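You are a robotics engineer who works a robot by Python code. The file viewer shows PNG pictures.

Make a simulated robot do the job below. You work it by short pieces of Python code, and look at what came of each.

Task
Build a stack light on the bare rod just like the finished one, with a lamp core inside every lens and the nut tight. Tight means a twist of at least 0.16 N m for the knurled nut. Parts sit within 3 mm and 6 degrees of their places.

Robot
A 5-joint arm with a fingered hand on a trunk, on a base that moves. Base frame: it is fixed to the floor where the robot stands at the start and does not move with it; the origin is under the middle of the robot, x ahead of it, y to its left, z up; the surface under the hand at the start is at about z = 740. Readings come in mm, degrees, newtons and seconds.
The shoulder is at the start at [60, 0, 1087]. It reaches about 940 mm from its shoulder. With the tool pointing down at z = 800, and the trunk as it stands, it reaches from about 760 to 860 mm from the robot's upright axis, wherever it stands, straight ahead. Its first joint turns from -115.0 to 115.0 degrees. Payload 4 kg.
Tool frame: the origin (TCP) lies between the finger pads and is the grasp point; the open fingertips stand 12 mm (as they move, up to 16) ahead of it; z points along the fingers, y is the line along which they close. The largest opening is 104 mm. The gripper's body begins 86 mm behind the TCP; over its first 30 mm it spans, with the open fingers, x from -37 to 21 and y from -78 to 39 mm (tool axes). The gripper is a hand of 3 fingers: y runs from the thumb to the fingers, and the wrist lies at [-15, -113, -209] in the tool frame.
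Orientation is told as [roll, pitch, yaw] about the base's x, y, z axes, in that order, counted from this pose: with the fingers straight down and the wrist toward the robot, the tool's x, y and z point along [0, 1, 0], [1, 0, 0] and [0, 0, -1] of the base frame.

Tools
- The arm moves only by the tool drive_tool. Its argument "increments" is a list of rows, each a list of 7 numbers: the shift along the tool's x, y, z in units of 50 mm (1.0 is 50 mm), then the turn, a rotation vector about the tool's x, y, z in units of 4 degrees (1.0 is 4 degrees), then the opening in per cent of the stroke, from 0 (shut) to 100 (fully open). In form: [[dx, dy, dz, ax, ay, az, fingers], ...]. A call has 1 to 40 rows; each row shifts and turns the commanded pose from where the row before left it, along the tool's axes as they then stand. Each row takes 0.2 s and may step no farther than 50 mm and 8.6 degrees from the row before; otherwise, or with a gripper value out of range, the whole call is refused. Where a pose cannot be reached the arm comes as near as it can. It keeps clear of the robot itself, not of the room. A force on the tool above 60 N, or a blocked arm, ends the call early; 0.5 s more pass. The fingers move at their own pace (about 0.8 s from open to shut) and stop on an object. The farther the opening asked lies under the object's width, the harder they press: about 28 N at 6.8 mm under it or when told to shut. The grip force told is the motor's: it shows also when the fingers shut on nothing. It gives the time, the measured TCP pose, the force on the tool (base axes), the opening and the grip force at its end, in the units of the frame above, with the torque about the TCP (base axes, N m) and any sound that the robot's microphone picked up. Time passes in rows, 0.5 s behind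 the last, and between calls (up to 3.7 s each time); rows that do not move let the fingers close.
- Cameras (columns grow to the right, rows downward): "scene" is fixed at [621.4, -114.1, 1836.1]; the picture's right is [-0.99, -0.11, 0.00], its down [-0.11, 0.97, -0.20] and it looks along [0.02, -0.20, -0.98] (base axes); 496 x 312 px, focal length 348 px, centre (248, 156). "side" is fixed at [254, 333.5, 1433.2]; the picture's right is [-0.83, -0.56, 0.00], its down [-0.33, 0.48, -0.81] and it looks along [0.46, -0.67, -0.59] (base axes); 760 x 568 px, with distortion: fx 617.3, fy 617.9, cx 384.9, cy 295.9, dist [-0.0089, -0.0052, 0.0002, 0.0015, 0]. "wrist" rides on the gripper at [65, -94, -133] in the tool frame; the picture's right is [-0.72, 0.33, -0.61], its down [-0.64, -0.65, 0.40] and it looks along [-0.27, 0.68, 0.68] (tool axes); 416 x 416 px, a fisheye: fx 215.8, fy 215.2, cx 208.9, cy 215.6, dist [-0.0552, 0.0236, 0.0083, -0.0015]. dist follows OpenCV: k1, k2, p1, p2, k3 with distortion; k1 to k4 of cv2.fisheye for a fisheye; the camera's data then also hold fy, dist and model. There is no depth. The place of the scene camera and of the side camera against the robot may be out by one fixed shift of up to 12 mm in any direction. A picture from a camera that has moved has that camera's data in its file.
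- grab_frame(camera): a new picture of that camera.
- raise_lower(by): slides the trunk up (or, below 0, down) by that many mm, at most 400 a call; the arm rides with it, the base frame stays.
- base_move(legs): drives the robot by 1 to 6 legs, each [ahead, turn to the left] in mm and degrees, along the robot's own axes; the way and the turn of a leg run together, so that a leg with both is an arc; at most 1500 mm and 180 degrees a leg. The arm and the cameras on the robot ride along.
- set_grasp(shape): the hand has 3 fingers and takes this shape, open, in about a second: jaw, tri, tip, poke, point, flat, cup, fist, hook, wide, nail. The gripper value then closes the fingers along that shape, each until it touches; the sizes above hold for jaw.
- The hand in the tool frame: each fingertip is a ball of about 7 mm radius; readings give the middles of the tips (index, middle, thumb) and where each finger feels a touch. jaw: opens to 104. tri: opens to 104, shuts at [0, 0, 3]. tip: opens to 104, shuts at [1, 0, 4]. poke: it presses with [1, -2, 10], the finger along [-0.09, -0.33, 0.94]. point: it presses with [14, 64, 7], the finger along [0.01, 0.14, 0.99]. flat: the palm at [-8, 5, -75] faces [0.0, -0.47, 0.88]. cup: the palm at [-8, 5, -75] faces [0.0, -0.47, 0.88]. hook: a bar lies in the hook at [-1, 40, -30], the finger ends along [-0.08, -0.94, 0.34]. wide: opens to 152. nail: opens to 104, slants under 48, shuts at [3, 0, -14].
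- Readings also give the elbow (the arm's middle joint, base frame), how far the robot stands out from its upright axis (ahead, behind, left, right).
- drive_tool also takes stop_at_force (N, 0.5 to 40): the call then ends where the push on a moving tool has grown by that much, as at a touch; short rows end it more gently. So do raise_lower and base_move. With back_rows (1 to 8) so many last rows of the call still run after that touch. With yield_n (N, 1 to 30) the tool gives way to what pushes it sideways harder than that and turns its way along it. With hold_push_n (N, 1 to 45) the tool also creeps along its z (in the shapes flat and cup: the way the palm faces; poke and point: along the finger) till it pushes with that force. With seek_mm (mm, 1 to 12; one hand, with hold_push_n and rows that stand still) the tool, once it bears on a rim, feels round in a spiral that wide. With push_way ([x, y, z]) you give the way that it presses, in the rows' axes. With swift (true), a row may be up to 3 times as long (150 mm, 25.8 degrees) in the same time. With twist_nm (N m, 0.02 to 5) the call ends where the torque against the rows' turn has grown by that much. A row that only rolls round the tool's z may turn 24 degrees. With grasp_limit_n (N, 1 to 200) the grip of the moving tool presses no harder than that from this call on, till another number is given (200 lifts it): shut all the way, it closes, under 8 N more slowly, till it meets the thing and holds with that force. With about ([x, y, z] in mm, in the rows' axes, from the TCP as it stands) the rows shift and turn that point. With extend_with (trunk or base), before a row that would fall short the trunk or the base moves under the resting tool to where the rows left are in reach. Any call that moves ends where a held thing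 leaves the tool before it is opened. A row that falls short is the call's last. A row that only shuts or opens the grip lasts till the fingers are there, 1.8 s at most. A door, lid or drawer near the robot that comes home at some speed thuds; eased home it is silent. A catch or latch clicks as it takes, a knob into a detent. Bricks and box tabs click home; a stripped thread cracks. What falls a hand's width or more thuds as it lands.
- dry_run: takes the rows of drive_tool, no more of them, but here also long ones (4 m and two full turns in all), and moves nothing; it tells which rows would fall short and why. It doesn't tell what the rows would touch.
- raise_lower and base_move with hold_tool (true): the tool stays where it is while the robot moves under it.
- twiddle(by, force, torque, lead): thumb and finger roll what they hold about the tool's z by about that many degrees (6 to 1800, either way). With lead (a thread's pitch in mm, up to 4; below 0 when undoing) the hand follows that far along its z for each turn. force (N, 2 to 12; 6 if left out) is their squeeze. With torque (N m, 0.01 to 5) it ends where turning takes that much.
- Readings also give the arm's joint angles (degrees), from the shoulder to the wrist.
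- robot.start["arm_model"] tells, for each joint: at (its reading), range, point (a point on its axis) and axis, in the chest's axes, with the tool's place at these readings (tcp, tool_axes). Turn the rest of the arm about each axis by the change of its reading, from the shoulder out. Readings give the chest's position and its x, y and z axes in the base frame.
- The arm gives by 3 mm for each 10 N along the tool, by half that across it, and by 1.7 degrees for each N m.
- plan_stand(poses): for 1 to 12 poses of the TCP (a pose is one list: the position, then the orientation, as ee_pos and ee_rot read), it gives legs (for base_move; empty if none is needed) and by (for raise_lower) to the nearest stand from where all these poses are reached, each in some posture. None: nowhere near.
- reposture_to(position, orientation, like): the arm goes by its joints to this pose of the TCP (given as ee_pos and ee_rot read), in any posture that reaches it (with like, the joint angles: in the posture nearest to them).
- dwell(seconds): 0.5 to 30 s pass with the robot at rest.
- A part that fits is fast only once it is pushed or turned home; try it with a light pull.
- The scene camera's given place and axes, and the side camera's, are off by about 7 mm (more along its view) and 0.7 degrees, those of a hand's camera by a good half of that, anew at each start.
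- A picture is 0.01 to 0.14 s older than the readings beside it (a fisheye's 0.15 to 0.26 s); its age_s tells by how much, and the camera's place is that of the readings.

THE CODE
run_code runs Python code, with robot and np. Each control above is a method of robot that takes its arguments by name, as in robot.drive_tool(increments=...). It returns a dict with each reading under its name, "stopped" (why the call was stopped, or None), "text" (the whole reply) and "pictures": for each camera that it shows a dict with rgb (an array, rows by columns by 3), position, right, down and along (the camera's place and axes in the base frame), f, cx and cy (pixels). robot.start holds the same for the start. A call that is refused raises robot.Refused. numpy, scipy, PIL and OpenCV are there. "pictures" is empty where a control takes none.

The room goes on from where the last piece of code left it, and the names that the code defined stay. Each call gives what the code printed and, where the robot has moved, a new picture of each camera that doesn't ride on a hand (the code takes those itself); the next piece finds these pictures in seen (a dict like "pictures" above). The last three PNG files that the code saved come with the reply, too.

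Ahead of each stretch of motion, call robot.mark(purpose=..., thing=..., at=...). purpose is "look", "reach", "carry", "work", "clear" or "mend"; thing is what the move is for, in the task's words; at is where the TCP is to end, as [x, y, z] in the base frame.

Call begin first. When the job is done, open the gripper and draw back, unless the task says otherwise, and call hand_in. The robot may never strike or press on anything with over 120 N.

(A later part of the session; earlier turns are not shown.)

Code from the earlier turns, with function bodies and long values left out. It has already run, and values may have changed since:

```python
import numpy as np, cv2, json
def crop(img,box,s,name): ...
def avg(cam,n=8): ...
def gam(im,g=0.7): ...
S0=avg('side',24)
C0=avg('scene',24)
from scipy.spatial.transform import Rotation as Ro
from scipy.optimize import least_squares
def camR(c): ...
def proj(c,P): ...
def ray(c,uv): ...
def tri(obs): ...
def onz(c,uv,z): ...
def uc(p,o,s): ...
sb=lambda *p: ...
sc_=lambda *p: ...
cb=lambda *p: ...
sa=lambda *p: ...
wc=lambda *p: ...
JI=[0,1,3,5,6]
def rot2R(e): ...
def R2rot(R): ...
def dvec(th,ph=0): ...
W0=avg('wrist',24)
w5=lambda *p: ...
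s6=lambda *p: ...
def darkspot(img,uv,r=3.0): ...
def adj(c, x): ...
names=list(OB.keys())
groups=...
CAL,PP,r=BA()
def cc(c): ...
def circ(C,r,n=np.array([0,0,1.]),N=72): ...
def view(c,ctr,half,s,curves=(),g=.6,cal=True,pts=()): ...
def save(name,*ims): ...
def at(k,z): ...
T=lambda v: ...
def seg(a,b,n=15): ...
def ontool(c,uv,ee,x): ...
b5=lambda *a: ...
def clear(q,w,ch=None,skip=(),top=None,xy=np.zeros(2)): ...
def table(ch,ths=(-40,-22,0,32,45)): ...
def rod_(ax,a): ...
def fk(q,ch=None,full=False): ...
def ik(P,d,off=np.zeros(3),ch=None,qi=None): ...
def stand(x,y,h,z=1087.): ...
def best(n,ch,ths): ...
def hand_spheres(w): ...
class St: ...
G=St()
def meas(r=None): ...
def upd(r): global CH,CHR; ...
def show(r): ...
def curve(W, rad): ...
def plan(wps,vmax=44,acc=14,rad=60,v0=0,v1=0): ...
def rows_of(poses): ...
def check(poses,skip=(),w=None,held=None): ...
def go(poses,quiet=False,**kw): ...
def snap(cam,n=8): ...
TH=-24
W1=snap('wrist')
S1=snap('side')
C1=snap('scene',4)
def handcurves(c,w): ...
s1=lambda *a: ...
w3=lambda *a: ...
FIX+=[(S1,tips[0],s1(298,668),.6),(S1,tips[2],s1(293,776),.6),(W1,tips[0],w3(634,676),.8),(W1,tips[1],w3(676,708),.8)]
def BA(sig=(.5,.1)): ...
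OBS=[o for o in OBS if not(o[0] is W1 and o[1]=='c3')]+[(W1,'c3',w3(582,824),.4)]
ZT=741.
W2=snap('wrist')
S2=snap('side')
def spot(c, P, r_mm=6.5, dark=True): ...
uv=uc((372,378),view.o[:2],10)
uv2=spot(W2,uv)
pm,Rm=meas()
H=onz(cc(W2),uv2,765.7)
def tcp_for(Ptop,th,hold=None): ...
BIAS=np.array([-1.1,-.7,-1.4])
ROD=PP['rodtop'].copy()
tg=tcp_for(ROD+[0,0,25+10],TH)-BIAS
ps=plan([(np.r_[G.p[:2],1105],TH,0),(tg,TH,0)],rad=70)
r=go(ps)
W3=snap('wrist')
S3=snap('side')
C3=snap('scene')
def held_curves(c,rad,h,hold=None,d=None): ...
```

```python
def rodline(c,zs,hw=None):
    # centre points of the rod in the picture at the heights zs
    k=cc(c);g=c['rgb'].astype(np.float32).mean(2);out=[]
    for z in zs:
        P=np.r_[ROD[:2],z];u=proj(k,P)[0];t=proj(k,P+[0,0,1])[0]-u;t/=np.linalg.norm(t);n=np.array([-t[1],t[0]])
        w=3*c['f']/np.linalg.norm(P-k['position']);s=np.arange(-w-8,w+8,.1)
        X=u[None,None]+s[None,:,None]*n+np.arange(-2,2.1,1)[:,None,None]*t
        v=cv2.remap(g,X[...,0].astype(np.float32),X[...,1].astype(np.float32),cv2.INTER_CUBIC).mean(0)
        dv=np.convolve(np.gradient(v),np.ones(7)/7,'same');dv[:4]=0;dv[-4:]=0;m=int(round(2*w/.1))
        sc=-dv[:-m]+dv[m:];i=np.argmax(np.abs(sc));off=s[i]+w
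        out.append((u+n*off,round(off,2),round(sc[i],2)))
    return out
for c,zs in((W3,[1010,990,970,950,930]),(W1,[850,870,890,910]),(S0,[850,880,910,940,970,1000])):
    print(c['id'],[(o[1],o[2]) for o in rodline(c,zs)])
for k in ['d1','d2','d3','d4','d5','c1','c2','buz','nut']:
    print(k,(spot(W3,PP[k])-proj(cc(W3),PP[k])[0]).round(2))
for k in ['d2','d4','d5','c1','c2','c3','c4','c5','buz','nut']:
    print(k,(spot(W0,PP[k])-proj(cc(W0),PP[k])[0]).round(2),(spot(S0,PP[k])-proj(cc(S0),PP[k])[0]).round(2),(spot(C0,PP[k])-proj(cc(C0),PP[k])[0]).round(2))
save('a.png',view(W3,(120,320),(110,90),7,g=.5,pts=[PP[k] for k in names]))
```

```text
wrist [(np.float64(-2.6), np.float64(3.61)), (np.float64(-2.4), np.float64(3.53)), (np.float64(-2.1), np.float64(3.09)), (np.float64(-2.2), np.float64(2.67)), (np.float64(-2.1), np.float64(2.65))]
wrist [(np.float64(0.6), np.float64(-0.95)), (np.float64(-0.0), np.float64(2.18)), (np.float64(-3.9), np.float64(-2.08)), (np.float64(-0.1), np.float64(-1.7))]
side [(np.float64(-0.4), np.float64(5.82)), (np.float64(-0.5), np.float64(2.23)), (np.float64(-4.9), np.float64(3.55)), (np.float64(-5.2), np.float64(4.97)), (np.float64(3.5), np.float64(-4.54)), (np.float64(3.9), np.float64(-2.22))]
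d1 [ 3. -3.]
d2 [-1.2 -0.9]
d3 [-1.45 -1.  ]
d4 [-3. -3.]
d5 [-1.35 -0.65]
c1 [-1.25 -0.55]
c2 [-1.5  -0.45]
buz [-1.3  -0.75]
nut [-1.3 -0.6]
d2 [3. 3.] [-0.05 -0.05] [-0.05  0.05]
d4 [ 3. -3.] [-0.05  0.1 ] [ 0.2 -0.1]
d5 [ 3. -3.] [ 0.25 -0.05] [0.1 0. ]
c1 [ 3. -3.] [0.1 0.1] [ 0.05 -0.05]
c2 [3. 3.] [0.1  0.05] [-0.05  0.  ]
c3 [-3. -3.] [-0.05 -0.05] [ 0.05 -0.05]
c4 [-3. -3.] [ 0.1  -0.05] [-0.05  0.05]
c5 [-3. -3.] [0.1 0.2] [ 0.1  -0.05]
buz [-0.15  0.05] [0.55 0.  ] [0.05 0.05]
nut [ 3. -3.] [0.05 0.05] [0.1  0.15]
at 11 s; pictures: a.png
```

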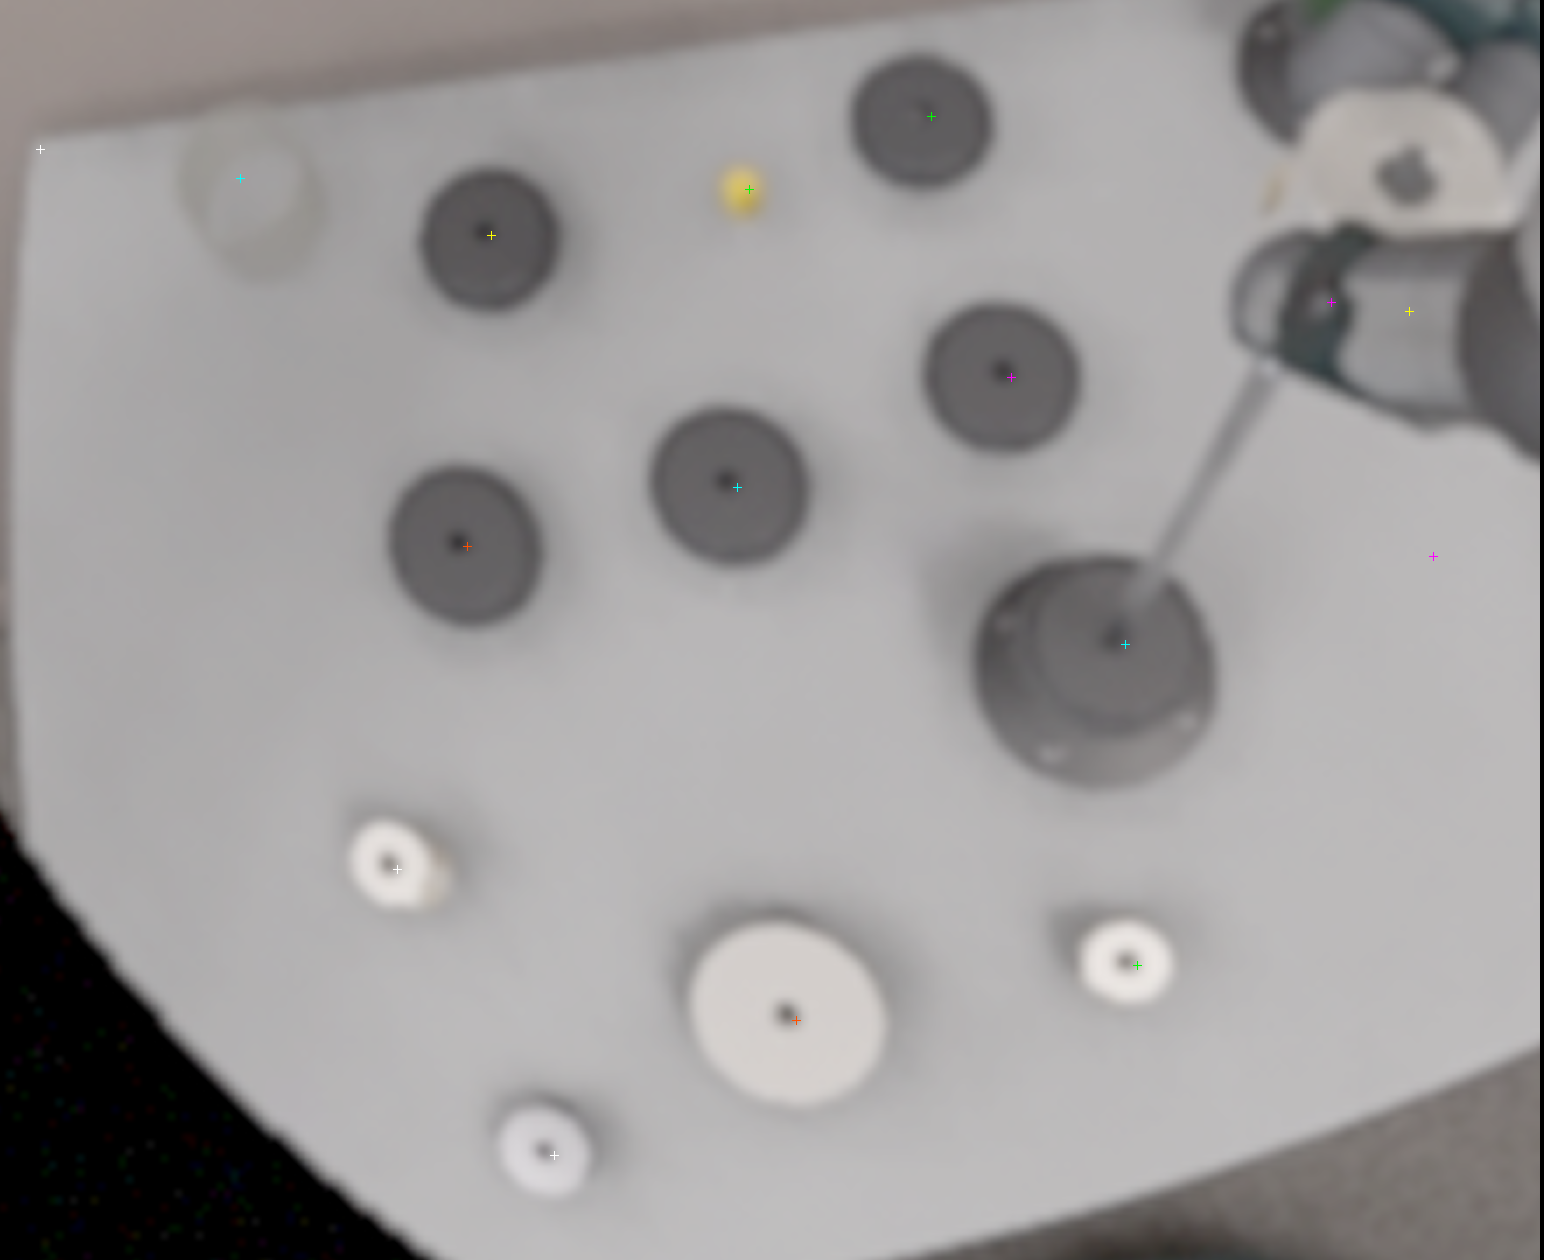

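```python
def spot(c,P,dark=True,sg=None,R_=2.5):
    k=cc(c);uv=proj(k,P)[0] if len(P)==3 else np.array(P,float)
    g=c['rgb'].astype(np.float32).mean(2);sg=sg or (1.1 if c['id']=='wrist' else 1.0)
    a=cv2.GaussianBlur(g,(0,0),sg)-cv2.GaussianBlur(g,(0,0),sg*1.7)
    xs=np.arange(-R_-1,R_+1.01,.05);X,Y=np.meshgrid(xs,xs);v=cv2.remap(a,(X+uv[0]).astype(np.float32),(Y+uv[1]).astype(np.float32),cv2.INTER_LANCZOS4)
    v=cv2.GaussianBlur(v,(0,0),6)*(1 if dark else -1);v[np.hypot(X,Y)>R_]=1e9;i=np.unravel_index(np.argmin(v),v.shape)
    if np.hypot(X[i],Y[i])>R_-.15: return None
    return uv+[X[i],Y[i]]
for c in(S0,C0): c['ee']=W0['ee']
for i,cs in enumerate([(S0,C0,W0),(S1,C1,W1),(S2,W2),(S3,C3,W3)]):
    for c in cs: c['pid']=i
EE={0:W0['ee'],1:W1['ee'],2:W2['ee'],3:W3['ee']};PE={i:np.zeros(6) for i in EE}
TOOL=[] # (cam, point in the tool frame, uv, sigma)
for c,Q,uv,sg in FIX: TOOL.append((c,c['ee'][1].T@(Q-c['ee'][0]),uv,sg))
LINE=[(W3,o[0],.35) for o in rodline(W3,[1010,990,970,950,930])]
LINE+=[(W1,o[0],.6) for o in rodline(W1,[870,910])]
for k in ['d1','d2','d3','d4','d5','c1','c2','buz','nut','rodbase']:
    u=spot(W3,PP[k])
    if u is not None: OBS.append((W3,k,u,.3));print(k,(u-proj(cc(W3),PP[k])[0]).round(2))
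def truepose(pid,e=None):
    e=PE[pid] if e is None else e;p_,R_=EE[pid];return p_+e[:3],rod_(*( (e[3:]/max(np.linalg.norm(e[3:]),1e-12)),np.radians(np.linalg.norm(e[3:]))))@R_
def camat(c,cal,e=None):
    k=adj(c,cal[c['id']])
    if c['id']=='wrist' and c.get('pid') in EE:
        p_,R_=EE[c['pid']];pt,Rt=truepose(c['pid'],e);D=Rt@R_.T
        k['position']=pt+D@(k['position']-p_)
        for a in('right','down','along'):k[a]=D@k[a]
    return k
def cc(c): return camat(c,CAL)
def linedist(k,Pa,Pb,uv):
    d=ray(k,uv);n=np.cross(Pa-k['position'],Pb-k['position']);n/=np.linalg.norm(n);return d@n*k['f']
def BA(sig=(1.0,.2)):
    ids=sorted(EE);o=18+6*len(ids)
    def un(x): return {'side':x[:6],'scene':x[6:12],'wrist':x[12:18]},{j:x[18+6*i:24+6*i] for i,j in enumerate(ids)},{k:x[o+3*i:o+3+3*i] for i,k in enumerate(names)}
    def f(x):
        cal,pe,P=un(x);r=[];cache={};grp={}
        def A(c):
            key=(c['id'],c['pid'] if c['id']=='wrist' else 0)
            if key not in cache: cache[key]=camat(c,cal,pe[c['pid']])
            return key
        for c,k,uv,sg in OBS: grp.setdefault(A(c),[]).append((P[k],uv,sg))
        for c,Q,uv,sg in TOOL:
            pt,Rt=truepose(c['pid'],pe[c['pid']]);grp.setdefault(A(c),[]).append((pt+Rt@Q,uv,sg))
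        for key,L in grp.items():
            r+=list(((proj(cache[key],[l[0] for l in L])-[l[1] for l in L])/np.array([l[2] for l in L])[:,None]).ravel())
        for c,uv,sg in LINE: r.append(linedist(cache[A(c)],P['rodtop'],P['rodbase'],uv)/sg)
        for k in('side','scene'): r+=list(cal[k][:3]/7)+list(cal[k][3:]/.5)
        r+=list(cal['wrist'][:3]/2.5)+list(cal['wrist'][3:]/.35)
        for j in ids: r+=list(pe[j][:3]/sig[0])+list(pe[j][3:]/sig[1])
        for g in groups:
            z=np.array([P[k][2] for k in g]);r+=list((z-z.mean())/.1)
        r+=list((P['rodtop']-P['rodbase'])[:2]/.1)
        return np.array(r)
    x0=np.r_[CAL['side'],CAL['scene'],CAL['wrist'],np.concatenate([PE[j] for j in ids]),np.concatenate([PP[k] for k in names])]
    r=least_squares(f,x0,loss='soft_l1',max_nfev=25);cal,pe,P=un(r.x);print('cost',r.cost,{k:v.round(2) for k,v in cal.items()})
    for j in ids: print(j,pe[j].round(2))
    CAL.update(cal);PP.update(P);PE.update(pe);PP['fin']=np.r_[PP['captop'][:2],ZT];ROD[:]=PP['rodtop']
    return r
view(W3,ROD,42,9);uW=spot(W3,uc((477,220),view.o[:2],9),sg=2.)
view(C3,ROD,30,10);uC=spot(C3,uc((1373-1044,268),view.o[:2],10));print(uW,uC)
view(W3,(208,208),208,2.5);OBS.append((W3,'captop',uc((608,362),(0,0),2.5),.8))
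names.append('h3');PP['h3']=W3['ee'][0]+W3['ee'][1]@G.hold
OBS+=[(W3,'h3',uW,.3),(C3,'h3',uC,.25)]
OBS.append((W2,'c3m',None,None)) if False else None
BA()
print('rod',ROD,PP['rodbase'],'hole',PP['h3'],'tool',truepose(3)[1].T@(PP['h3']-truepose(3)[0]),PP['cornerA'])
def cyl_curves(top,rad,h,dn=np.array([0,0,-1.]),hole=3.5):
    return [circ(top,rad,dn),circ(top,hole,dn,N=16),circ(top+dn*h,rad,dn),np.linspace(ROD,ROD-[0,0,120],60)]
cv=cyl_curves(PP['h3'],12,25)
save('a.png',view(W3,ROD,36,9,cv,g=.7),view(S3,ROD+[0,0,15],24,14,cv,g=.7))
```

```text
d1 [-0.55 -1.  ]
d2 [-1.2 -0.8]
d3 [-1.45 -0.95]
d4 [-1.  -0.5]
d5 [-1.25 -0.65]
c1 [-1.2 -0.7]
c2 [-1.6  -0.55]
buz [-1.3 -0.8]
nut [-1.35 -0.65]
rodbase [-1.55 -1.05]
[210.50555556 254.95      ] [277.6 153.2]
cost 23.52937512835841 {'side': array([-4.75,  3.67,  9.07, -0.1 ,  0.06,  0.12]), 'scene': array([-5.82,  0.94, -8.45,  0.02,  0.33,  0.1 ]), 'wrist': array([-2.45,  1.27,  0.  ,  0.33,  0.1 ,  0.23])}
0 [ 0.26  0.09 -0.1   0.01 -0.08  0.12]
1 [ 0.4   0.5   0.13  0.18  0.   -0.05]
2 [ 0.  0. -0. -0.  0.  0.]
3 [-1.37 -0.73 -0.01 -0.07  0.11 -0.02]
rod [ 586.45683495 -278.45942949 1051.00095379] [ 586.45803502 -278.46174504  804.4404409 ] hole [ 583.68479615 -279.15481876 1086.94485794] tool [ 0.19517712 -2.70662514 -4.11859313] [ 719.2484652  -715.8924175   740.97077169]
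at 11 s; pictures: a.png
```

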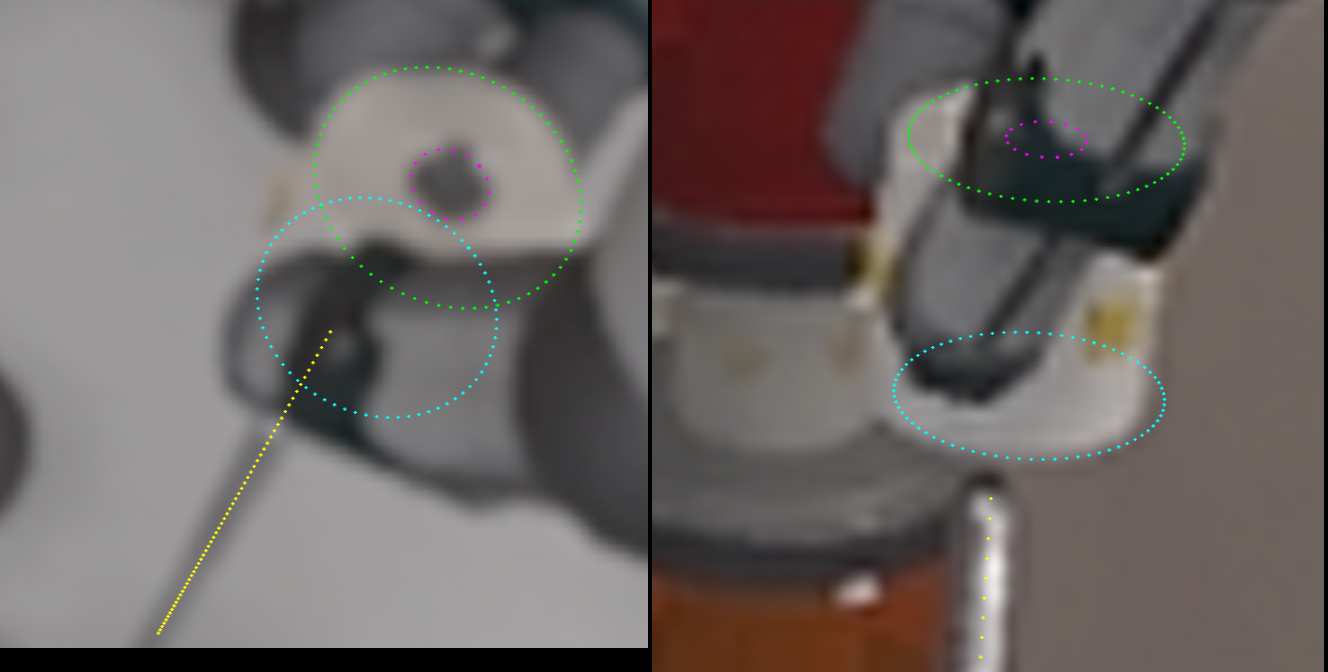

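```python
def line(ds,op=None):
    out=[];qi=np.array(G.last['joint angles'])[JI]
    for d in ds:
        p_,R_,qi,e=ik(G.p+np.array(d,float),dvec(G.th,G.ph),qi=qi)
        if e>.3: print('unreachable',d,e)
        out.append((p_,R_,G.op if op is None else op,qi,G.th,G.ph))
    return out
p_before=G.p.copy()
ps=line([(2.3,.4,-3)]+[(2.3,.4,-z) for z in(6,9,12,15,19,24,30)])
r=go(ps,stop_at_force=3)
W4=snap('wrist');S4=snap('side')
save('a.png',view(W4,ROD,36,9,g=.7),view(S4,ROD+[0,0,15],24,14,g=.7))
```

```text
{'t': 12.7, 'stopped': None, 'ee_pos': [590.6, -279.5, 1053.5], 'ee_rot': [24.0, 0.2, -59.3], 'force': [-0.3, 0.3, 0.2], 'torque': [0.01, 0.03, -0.02], 'opening': 15.8, 'finger_force': 12.5, 'fingertips': [[6.8, 12.5, 3.4], [-11.0, 16.0, 4.0], [0.1, -16.1, 3.0]], 'joint angles': [31.0, 17.0, 0.0, 106.2, 0.0, 13.9, 36.6], 'chest position': [-0.1, -0.2, 1087.0]}
   ['touch: [[4.7, 8.8, 3.6], [-9.3, 11.5, 3.1], [-1.0, -10.3, 3.2]]', "joints allow a turn about the tool's z of: [0.0, 0.0]"]
   meas-cmd [-0.1 -1.3  0.9] [ 0.17  0.1  -0.13]
at 13 s; pictures: scene, side, a.png
```

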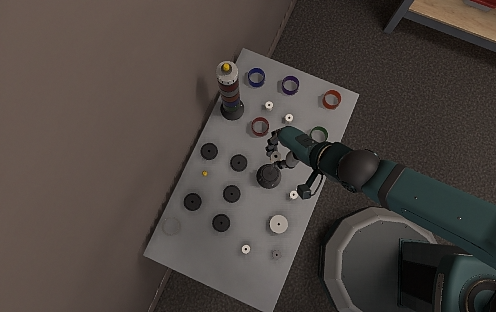

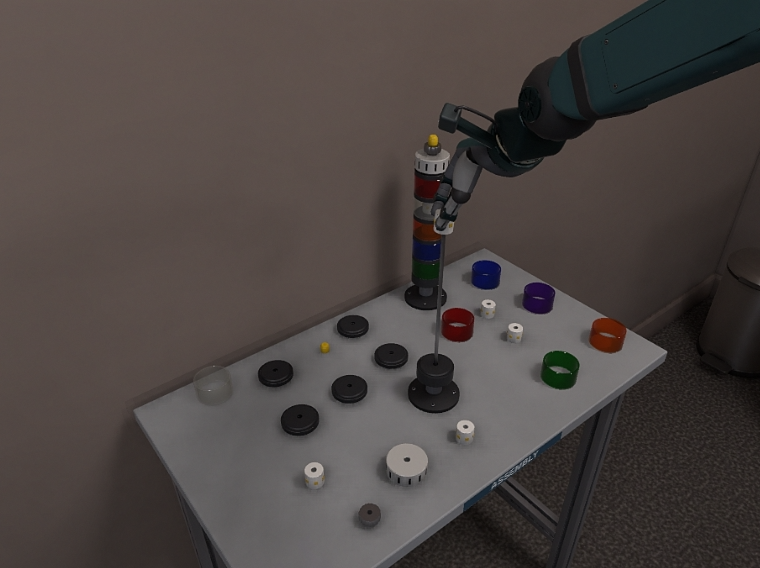

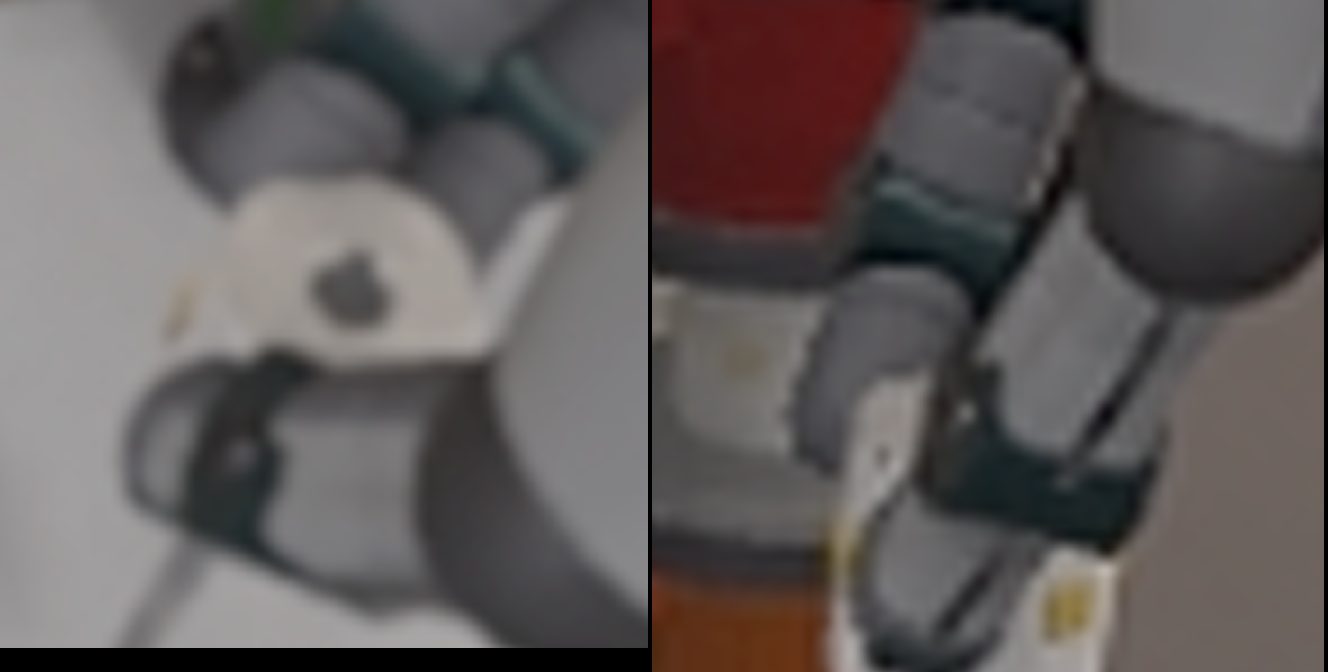

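```python
ps=plan([(np.r_[G.p[:2],834],TH,0)],vmax=32,acc=10)
check(ps,w=20,skip=['stack'])
r=go(ps)
W5=snap('wrist');S5=snap('side')
save('a.png',view(W5,(208,208),208,2,g=.7),view(S5,at('rodbase',900),(60,90),5,g=.7))
```

```text
11 rows {'rod': (5, 10), 'fin': (182, 3), 'wall': (232, 0), 'parts': (87, 10)} maxrot 0.0
{'t': 15.3, 'stopped': None, 'ee_pos': [589.5, -279.6, 833.1], 'ee_rot': [24.0, 0.2, -59.3], 'force': [-1.2, -1.1, 0.8], 'torque': [0.02, 0.0, 0.03], 'opening': 15.7, 'finger_force': 12.3, 'fingertips': [[6.8, 12.5, 3.4], [-10.9, 16.2, 3.0], [2.1, -16.0, 2.4]], 'joint angles': [31.0, 41.8, 0.0, 110.5, 0.0, -15.3, 36.6], 'chest position': [-0.2, -0.2, 1087.0]}
   ['touch: [[4.8, 9.2, 3.1], [-9.2, 11.2, 4.2], [0.0, -11.2, 3.2]]', "joints allow a turn about the tool's z of: [0.0, 0.0]"]
   meas-cmd [-1.2 -1.4 -0.9] [ 0.17  0.1  -0.14]
at 15 s; pictures: scene, side, a.png
```

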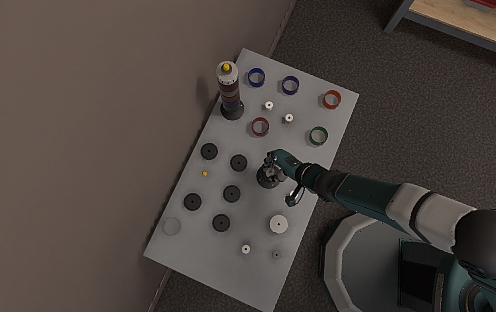

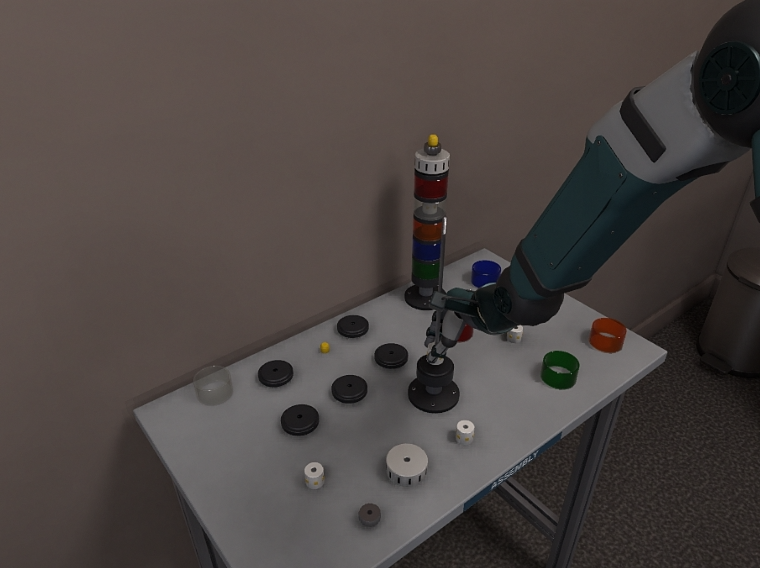

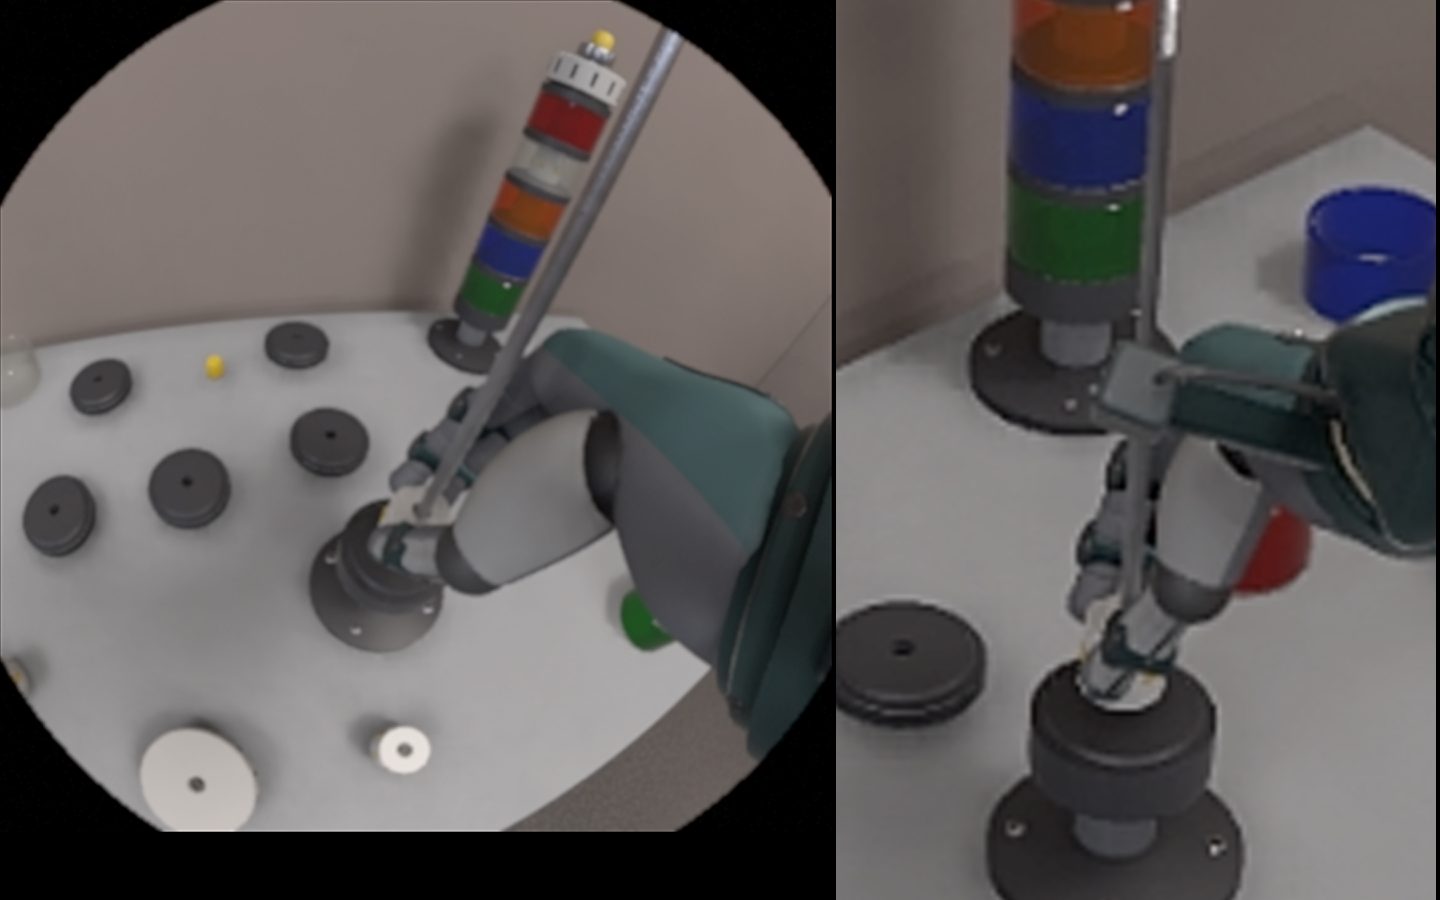

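```python
def go(poses,quiet=False,**kw):
    pm0,Rm0=meas();b=pm0-G.p
    r=robot.drive_tool(increments=rows_of(poses),**kw);upd(r);pm,Rm=meas(r)
    G.p,G.R,G.op,_,G.th,G.ph=poses[-1]
    if r['stopped'] or kw.get('hold_push_n') or kw.get('yield_n'):
        i=int(np.argmin([np.linalg.norm(x[0]+b-pm) for x in poses]));_,_,G.op,qi,G.th,G.ph=poses[i]
        G.p,G.R,_,_=ik(pm-b,dvec(G.th,G.ph),qi=qi)
    G.log.append((G.p.copy(),G.R.copy(),r))
    if not quiet: show(r)
    print('   meas-cmd',(pm-G.p).round(1),Ro.from_matrix(Rm@G.R.T).as_rotvec(degrees=True).round(2))
    return r
r=go(line([(0.3,0.3,-z) for z in(3,5.5,7.5,9,10.5,12)]),stop_at_force=3)
```

```text
{'t': 17.3, 'stopped': "stopped in row 6: the force on the tool changed by as much as was asked; the commanded pose now lies on the row's line, as far along as the tool got", 'ee_pos': [590.3, -279.0, 824.3], 'ee_rot': [24.0, 0.2, -59.3], 'force': [0.0, 0.9, 1.7], 'torque': [0.02, 0.01, -0.01], 'opening': 15.7, 'finger_force': 11.5, 'fingertips': [[7.5, 11.8, 4.0], [-10.9, 16.2, 3.0], [2.1, -16.0, 2.4]], 'joint angles': [30.9, 43.2, 0.0, 110.1, 0.0, -16.3, 36.6], 'chest position': [-0.2, -0.1, 1087.0]}
   ['touch: [[4.8, 8.4, 3.1], [-10.1, 10.9, 3.5], [0.3, -11.3, 2.9]]', "joints allow a turn about the tool's z of: [0.0, 0.0]", "stopped in row 6: the force on the tool changed by as much as was asked; the commanded pose now lies on the row's line, as far along as the tool got"]
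   meas-cmd [-1.2 -1.4 -0.9] [ 0.17  0.1  -0.22]
at 17 s; pictures: scene, side
```

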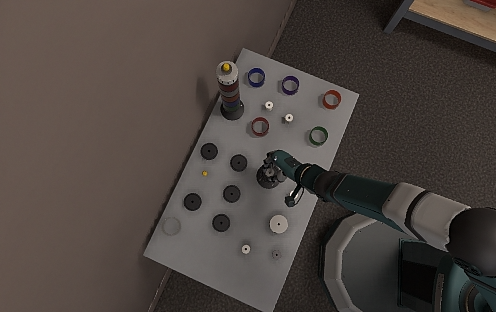

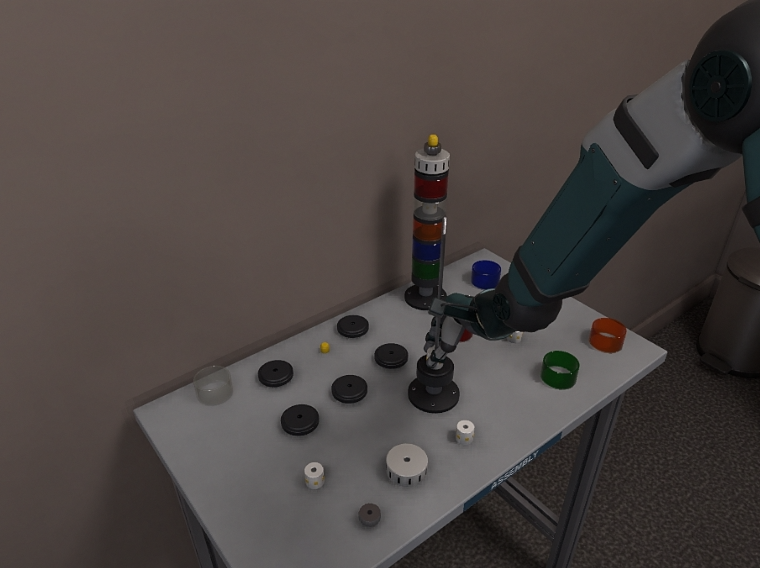

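```python
def axis_of(t): 
    v=np.array([np.tan(np.radians(t[0])),np.tan(np.radians(t[1])),1.]);return v/np.linalg.norm(v)
def silh(k,top,up,prof,N=90):
    # outline (convex hull) of a turned part; prof = [(depth below the top, radius)]
    U=np.vstack([proj(k,circ(top-up*d,r,up,N=N)[:-1]) for d,r in prof]);h=cv2.convexHull(U.astype(np.float32),returnPoints=False)[:,0];return U[h]
def resample(H,n):
    H2=np.vstack([H,H[:1]]);s=np.r_[0,np.cumsum(np.linalg.norm(np.diff(H2,axis=0),axis=1))];t=np.linspace(0,s[-1],n,endpoint=False)
    f=lambda t:np.stack([np.interp(t%s[-1],s,H2[:,j]) for j in(0,1)],1)
    P=f(t);T=f(t+.7)-f(t-.7);Nn=np.stack([T[:,1],-T[:,0]],1);Nn/=np.linalg.norm(Nn,axis=1)[:,None]
    if ((P-P.mean(0))*Nn).sum()<0:Nn=-Nn
    return P,Nn
def handmask(c,uv,margin=1.0):
    # True where the ray through uv passes through the hand model in front of the far side of the part
    k=cc(c);pt,Rt=truepose(c['pid']) if c.get('pid') in EE else c['ee'];H=hand_spheres(c['r']['opening']+2)[:-6];C=pt+H[:,:3]@Rt.T-k['position'];out=[]
    for u in uv:
        d=ray(k,u);t=C@d;out.append(((np.linalg.norm(C-np.outer(t,d),axis=1)<H[:,3]+margin)&(t>0)).any())
    return np.array(out)
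def feat(c,kind):
    im=c['rgb'].astype(np.float32)
    if kind=='chroma': return (im.max(2)-im.min(2))/(im.max(2)+15)*100
    if kind=='dark': return -im.mean(2)
    if kind=='bright': return im.mean(2)
def edges(c,kind,P,Nn,rng):
    F=feat(c,kind);s=np.arange(-rng-1,rng+1.01,.125);X=P[:,None]+s[None,:,None]*Nn[:,None]
    v=cv2.remap(F,X[...,0].astype(np.float32),X[...,1].astype(np.float32),cv2.INTER_CUBIC)
    dv=-cv2.GaussianBlur(np.gradient(v,axis=1)*8,(13,1),3,sigmaY=1e-3);dv[:,:8]=-99;dv[:,-8:]=-99;i=dv.argmax(1)
    return s[i],dv[np.arange(len(i)),i]*(np.abs(s[i])<rng-.1)
def polydist(H,Q):
    A=H;B=np.roll(H,-1,0);T=B-A;Nn=np.stack([T[:,1],-T[:,0]],1);Nn/=np.linalg.norm(Nn,axis=1)[:,None]+1e-12
    if ((A-A.mean(0))*Nn).sum()<0:Nn=-Nn
    return ((Q[:,None]-A[None])*Nn[None]).sum(2).max(1)
def fitpart(cams,top,prof,kind,sig=(5,5,5,.01,.01),tilt=(0,0),pts=(),mask=True,thr=3,its=(3.5,2.5,1.8),verbose=True):
    x0=np.r_[top,tilt,np.zeros(len(cams))];x=x0.copy();ks=[cc(c) for c in cams]
    for rng in its:
        E=[]
        for j,(c,k) in enumerate(zip(cams,ks)):
            P,Nn=resample(silh(k,x[:3],axis_of(x[3:5]),prof),80);P=P+Nn*x[5+j];o,st=edges(c,kind,P,Nn,rng);Q=P+o[:,None]*Nn
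            ok=st>thr
            if mask and 'r' in c: ok&=~handmask(c,Q)
            if ok.any(): ok&=st>0.35*np.median(st[ok])
            E.append(Q[ok])
        def f(x):
            r=[((x[:5]-x0[:5])/sig),x[5:]/.7]
            for j,(k,Q) in enumerate(zip(ks,E)):
                if len(Q): r.append((polydist(silh(k,x[:3],axis_of(x[3:5]),prof),Q)-x[5+j])/.5)
            for c,uv,sg in pts: r.append((proj(cc(c),x[:3])[0]-uv)/sg)
            return np.concatenate(r)
        r=least_squares(f,x,loss='cauchy',diff_step=None,x_scale=1.);x=r.x
    fitpart.E=E
    if verbose:
        sd=np.sqrt(np.diag(np.linalg.pinv(r.jac.T@r.jac)));print('top',x[:3].round(1),'tilt',x[3:5].round(1),'edge bias',x[5:].round(2),'n',[len(e) for e in E],'sd',sd[:5].round(2),'cost',round(r.cost,1))
    return x[:3],x[3:5]
LENS=[(0,27),(32.5,27)]
for k,cams in(('green',[S0,C0,W1,W3]),('orange',[S0,C0,W3]),('red',[S0,C0,W1]),('blue',[S0,C0,W1])):
    print(k,PP[k].round(1));t,_=fitpart(cams,PP[k],LENS,'chroma',mask=False)
    globals()['L_'+k]=t
DISC=[(0,23.5),(4,27),(10,27),(14,23.5)]
W5['pid']=5;S5['pid']=5;EE[5]=W5['ee'];PE[5]=np.zeros(6)
for k in ['d1','d2','d3','d4','d5','c2','buz']:
    u=spot(W5,PP[k],sg=1.5,R_=3.5)
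    if u is not None: OBS.append((W5,k,u,.3));print(k,(u-proj(cc(W5),PP[k])[0]).round(2))
print([(o[1],o[2]) for o in rodline(W5,[940,960,980,1000,1020])])
```

```text
green [ 441.6 -423.1  774.6]
top [ 441.8 -424.   773.7] tilt [ 0. -0.] edge bias [-0.29 -0.01 -0.64 -0.85] n [78, 79, 79, 79] sd [0.12 0.24 0.33 0.01 0.01] cost 71.4
orange [ 407.1 -550.   774.6]
top [ 407.1 -552.6  774.1] tilt [ 0. -0.] edge bias [-0.09 -0.01 -0.63] n [80, 80, 80] sd [0.14 0.38 0.37 0.01 0.01] cost 27.4
red [ 631.  -432.9  774.6]
top [ 631.1 -433.8  773.5] tilt [ 0. -0.] edge bias [-0.16  0.17 -0.51] n [80, 80, 78] sd [0.21 0.34 0.41 0.01 0.01] cost 38.4
blue [ 660.8 -599.9  774.6]
top [ 662.4 -603.9  772.1] tilt [ 0. -0.] edge bias [-0.25  0.03 -0.9 ] n [80, 80, 80] sd [0.21 0.43 0.36 0.01 0.01] cost 31.9
d2 [0.6 0.8]
d3 [1.05 0.9 ]
d5 [1.65 1.25]
c2 [ 0.8  -0.45]
buz [ 2.2  -0.55]
[(np.float64(2.6), np.float64(1.89)), (np.float64(3.0), np.float64(2.48)), (np.float64(3.4), np.float64(3.22)), (np.float64(3.9), np.float64(3.09)), (np.float64(-8.0), np.float64(0.0))]
at 17 s; pictures: none, as the robot has not moved
```

```python
LINE+=[(W5,o[0],.4) for o in rodline(W5,[940,960,980,1000])]
BA();print(ROD,PP['rodbase'],PP['cornerA'])
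for c in(W1,W3,W5):
    print(c['pid'],'true-cmd',(truepose(c['pid'])[0]-c['cmd'][0]).round(1),'fk-cmd',(fk(np.array(c['r']['joint angles'])[JI])[0]-c['cmd'][0]).round(1),'meas-cmd',(c['ee'][0]-c['cmd'][0]).round(1))
for k,cams in(('green',[S0,C0,W1,W3]),('orange',[S0,C0,W3]),('red',[S0,C0,W1]),('blue',[S0,C0,W1])):
    t,_=fitpart(cams,PP[k],LENS,'chroma',mask=False);globals()['L_'+k]=t
def hdir(R=None,th=None):
    R=G.R if R is None else R;h=R[:,0].copy();h[2]=0;return h/np.linalg.norm(h)
def still(n,op): return [(G.p.copy(),G.R.copy(),op,np.array(G.last['joint angles'])[JI],G.th,G.ph)]*n
G.top=830
op0=G.op;G.op=45
ps=still(2,45)+plan([(G.p-hdir()*55+[0,0,25],TH,62),(np.r_[L_green[:2],850],TH,75),(np.r_[L_green[:2]+[.5,.5],ZT+26.5],TH,75)],rad=45)
check(ps,skip=['green','stack']);print(np.array([np.r_[x[0],x[2]] for x in ps]).round())
```

```text
cost 25.99085909412087 {'side': array([-4.55,  3.88,  8.09, -0.08,  0.05,  0.14]), 'scene': array([-5.73,  0.78, -9.45, -0.01,  0.33,  0.11]), 'wrist': array([-2.51,  0.87,  0.1 ,  0.42,  0.08,  0.24])}
0 [ 0.28  0.19 -0.27  0.05 -0.1   0.18]
1 [ 0.04  0.04 -0.32  0.12  0.04 -0.05]
2 [ 0. -0.  0. -0.  0. -0.]
3 [-1.58 -1.19 -0.22 -0.12  0.05  0.01]
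5 [ 0.39  0.56  1.3   0.07  0.09 -0.05]
[ 586.2934908  -279.06472177 1050.44859276] [ 586.29931145 -279.06474993  803.6030909 ] [ 719.44029004 -717.83938057  739.43894355]
1 true-cmd [-0.9 -0.9 -2.1] fk-cmd [-1.7 -0.  -1.3] meas-cmd [-1.  -0.9 -1.8]
3 true-cmd [-2.2 -2.6  0.2] fk-cmd [-0.7 -1.3 -1.6] meas-cmd [-0.7 -1.4  0.5]
5 true-cmd [-0.8 -0.8  0.4] fk-cmd [-0.9 -1.7 -0.7] meas-cmd [-1.2 -1.4 -0.9]
top [ 441.2 -424.9  772.7] tilt [ 0. -0.] edge bias [-0.25  0.02 -0.63 -0.82] n [78, 79, 79, 79] sd [0.12 0.23 0.32 0.01 0.01] cost 66.5
top [ 406.5 -554.1  772.8] tilt [ 0. -0.] edge bias [-0.05  0.01 -0.61] n [80, 80, 80] sd [0.14 0.38 0.37 0.01 0.01] cost 26.4
top [ 631.2 -435.1  772.1] tilt [ 0. -0.] edge bias [-0.12  0.19 -0.4 ] n [80, 80, 78] sd [0.21 0.34 0.41 0.01 0.01] cost 38.3
top [ 662.3 -605.5  770.7] tilt [ 0. -0.] edge bias [-0.22  0.05 -0.86] n [80, 80, 80] sd [0.21 0.43 0.36 0.01 0.01] cost 29.6
12 rows {'rod': (13, 1), 'fin': (179, 1), 'wall': (228, 0), 'parts': (48, 11)} maxrot 1.04
[[ 591. -278.  825.   45.]
 [ 591. -278.  825.   45.]
 [ 586. -281.  828.   47.]
 [ 571. -290.  836.   52.]
 [ 546. -309.  845.   60.]
 [ 517. -337.  850.   65.]
 [ 490. -368.  850.   69.]
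 [ 464. -399.  849.   72.]
 [ 443. -422.  826.   75.]
 [ 442. -425.  794.   75.]
 [ 442. -424.  774.   75.]
 [ 442. -424.  767.   75.]]
at 17 s; pictures: none, as the robot has not moved
```

```python
robot.mark(purpose='reach',thing='green lens',at=list(ps[-1][0]))
def closing(ps,n=2): return ps+[ps[-1]]+[(*ps[-1][:2],0.,*ps[-1][3:])]*n
r=go(closing(ps),grasp_limit_n=10)
W6=snap('wrist');S6=snap('side');C6=snap('scene')
t,tl=fitpart([W6,S6,C6],L_green,LENS,'chroma',sig=(5,5,1.5,.01,.01))
cv=cyl_curves(t,27,32.5)[:3]
save('a.png',view(W6,t,55,7,cv,g=.7),view(S6,t,40,9,cv,g=.7))
save('b.png',view(S6,at('rodbase',810),40,9,g=.7))
```

```text
{'t': 22.7, 'stopped': None, 'ee_pos': [439.4, -425.4, 765.4], 'ee_rot': [23.6, 0.1, -79.7], 'force': [0.6, -0.4, -0.7], 'torque': [0.01, -0.03, 0.01], 'opening': 46.7, 'finger_force': 9.4, 'fingertips': [[6.9, 29.9, 4.1], [-11.7, 29.4, 4.0], [0.1, -33.8, 2.3]], 'joint angles': [51.5, 49.6, 0.0, 113.2, 0.0, -25.7, 36.2], 'chest position': [-0.2, -0.3, 1087.0]}
   ['mean force: [-0.07, 0.1, 0.05]', 'touch: [[6.1, 25.6, 4.3], [-10.1, 23.9, 6.0], [1.0, -28.0, 2.0]]', "joints allow a turn about the tool's z of: [0.0, 0.0]"]
   meas-cmd [-2.3 -1.  -2.1] [ 0.03  0.41 -0.01]
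top [ 441.5 -422.   773. ] tilt [ 0. -0.] edge bias [ 0.62 -0.15  0.03] n [23, 57, 40] sd [0.19 0.46 0.57 0.01 0.01] cost 15.7
at 23 s; pictures: scene, side, a.png, b.png
```

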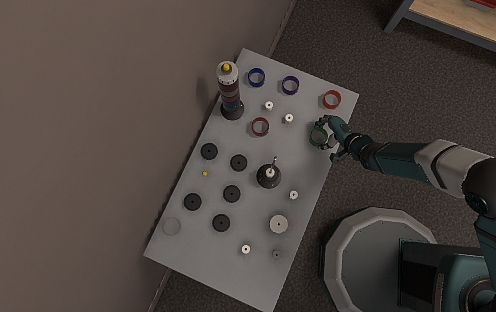

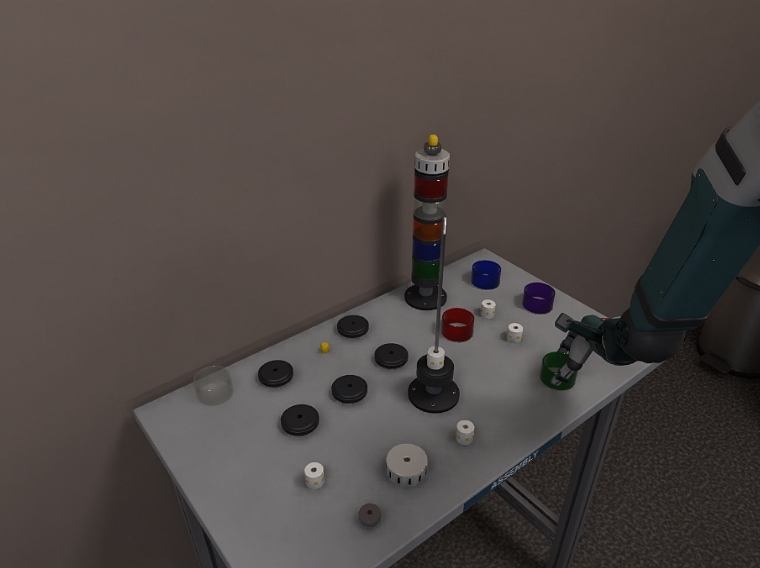

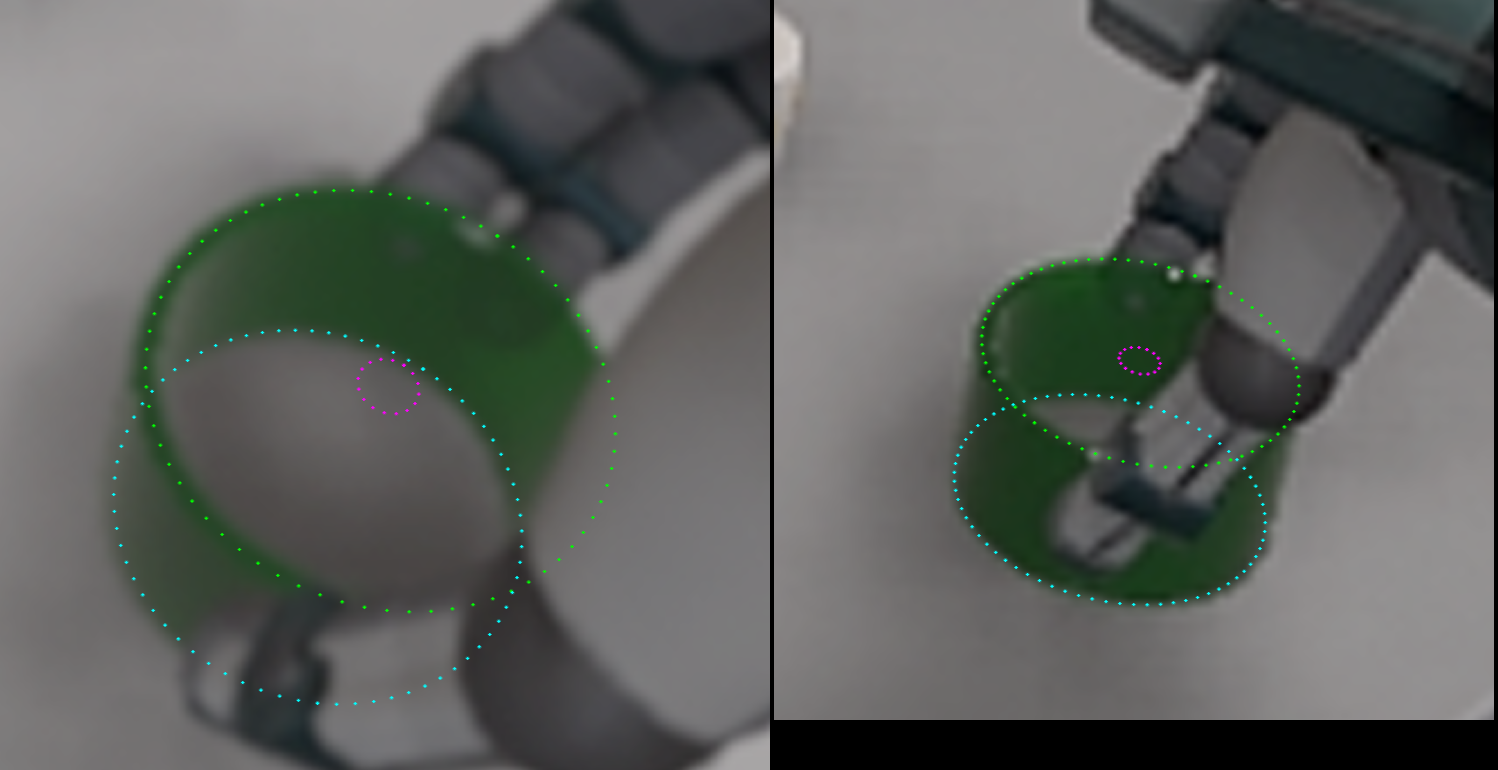

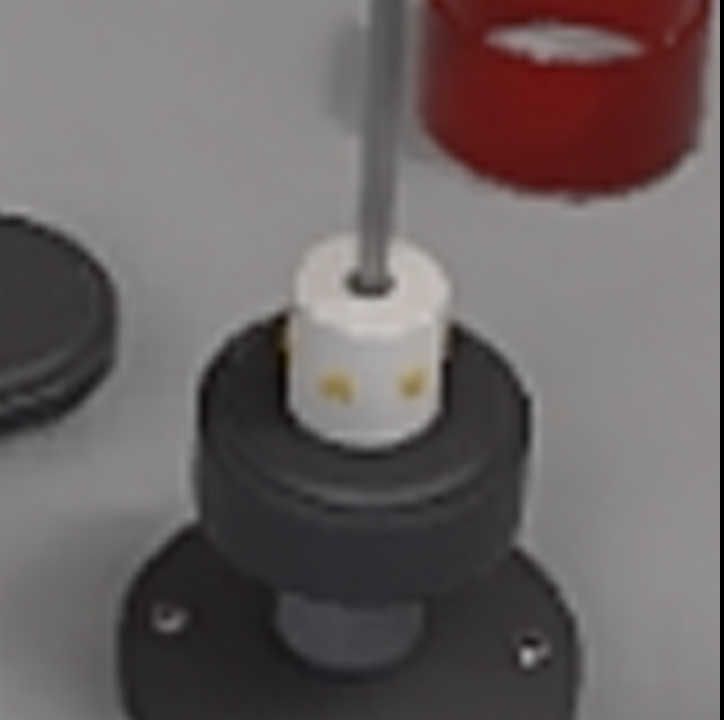

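```python
t,tl=fitpart([W6],L_green,LENS,'chroma',sig=(5,5,.3,.01,.01))
pm,Rm=meas();G.hold=Rm.T@(t-pm);print(G.hold,t-pm)
G.gone.add('green');G.op=0
BLOW=np.array([-.8,-.8,0]) # true minus commanded, low on the rod
tg=tcp_for(np.r_[ROD[:2],850],TH)-BLOW;tg[2]=840;print(tg)
def over(tg,zap,rad=45,op=0,th=None,**kw):
    th=TH if th is None else th
    return plan([(np.r_[G.p[:2],zap],th,op),(np.r_[tg[:2],zap],th,op),(tg,th,op)],rad=rad,**kw)
ps=plan([(G.p+[0,0,60],TH,0),(np.r_[G.p[:2]*.6+tg[:2]*.4,1135],TH,0),(np.r_[tg[:2],1135],TH,0),(tg,TH,0)],rad=55)
check(ps,w=48,skip=['stack']);print(np.array([np.r_[x[0],np.hypot(*(x[0]-tg)[:2])] for x in ps]).round())
```

```text
top [ 442.2 -421.9  772.7] tilt [-0. -0.] edge bias [0.16] n [25] sd [0.21 0.26 0.3  0.01 0.01] cost 1.6
[ 6.04009796 -2.94700411 -5.2930849 ] [2.83613133 3.49778691 7.27366552]
[ 585.66377024 -282.50312255  840.        ]
21 rows {'rod': (17, 14), 'fin': (179, 20), 'wall': (231, 13), 'parts': (56, 0)} maxrot 1.03
[[ 442. -424.  774.  202.]
 [ 442. -424.  794.  202.]
 [ 444. -422.  828.  198.]
 [ 450. -416.  870.  191.]
 [ 457. -409.  911.  180.]
 [ 465. -401.  952.  169.]
 [ 473. -394.  993.  159.]
 [ 480. -386. 1034.  148.]
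 [ 488. -379. 1075.  137.]
 [ 500. -367. 1113.  120.]
 [ 526. -341. 1134.   83.]
 [ 556. -311. 1134.   41.]
 [ 581. -287. 1112.    7.]
 [ 586. -283. 1070.    0.]
 [ 586. -283. 1028.    0.]
 [ 586. -283.  986.    0.]
 [ 586. -283.  943.    0.]
 [ 586. -283.  901.    0.]
 [ 586. -283.  867.    0.]
 [ 586. -283.  847.    0.]
 [ 586. -283.  840.    0.]]
at 23 s; pictures: none, as the robot has not moved
```

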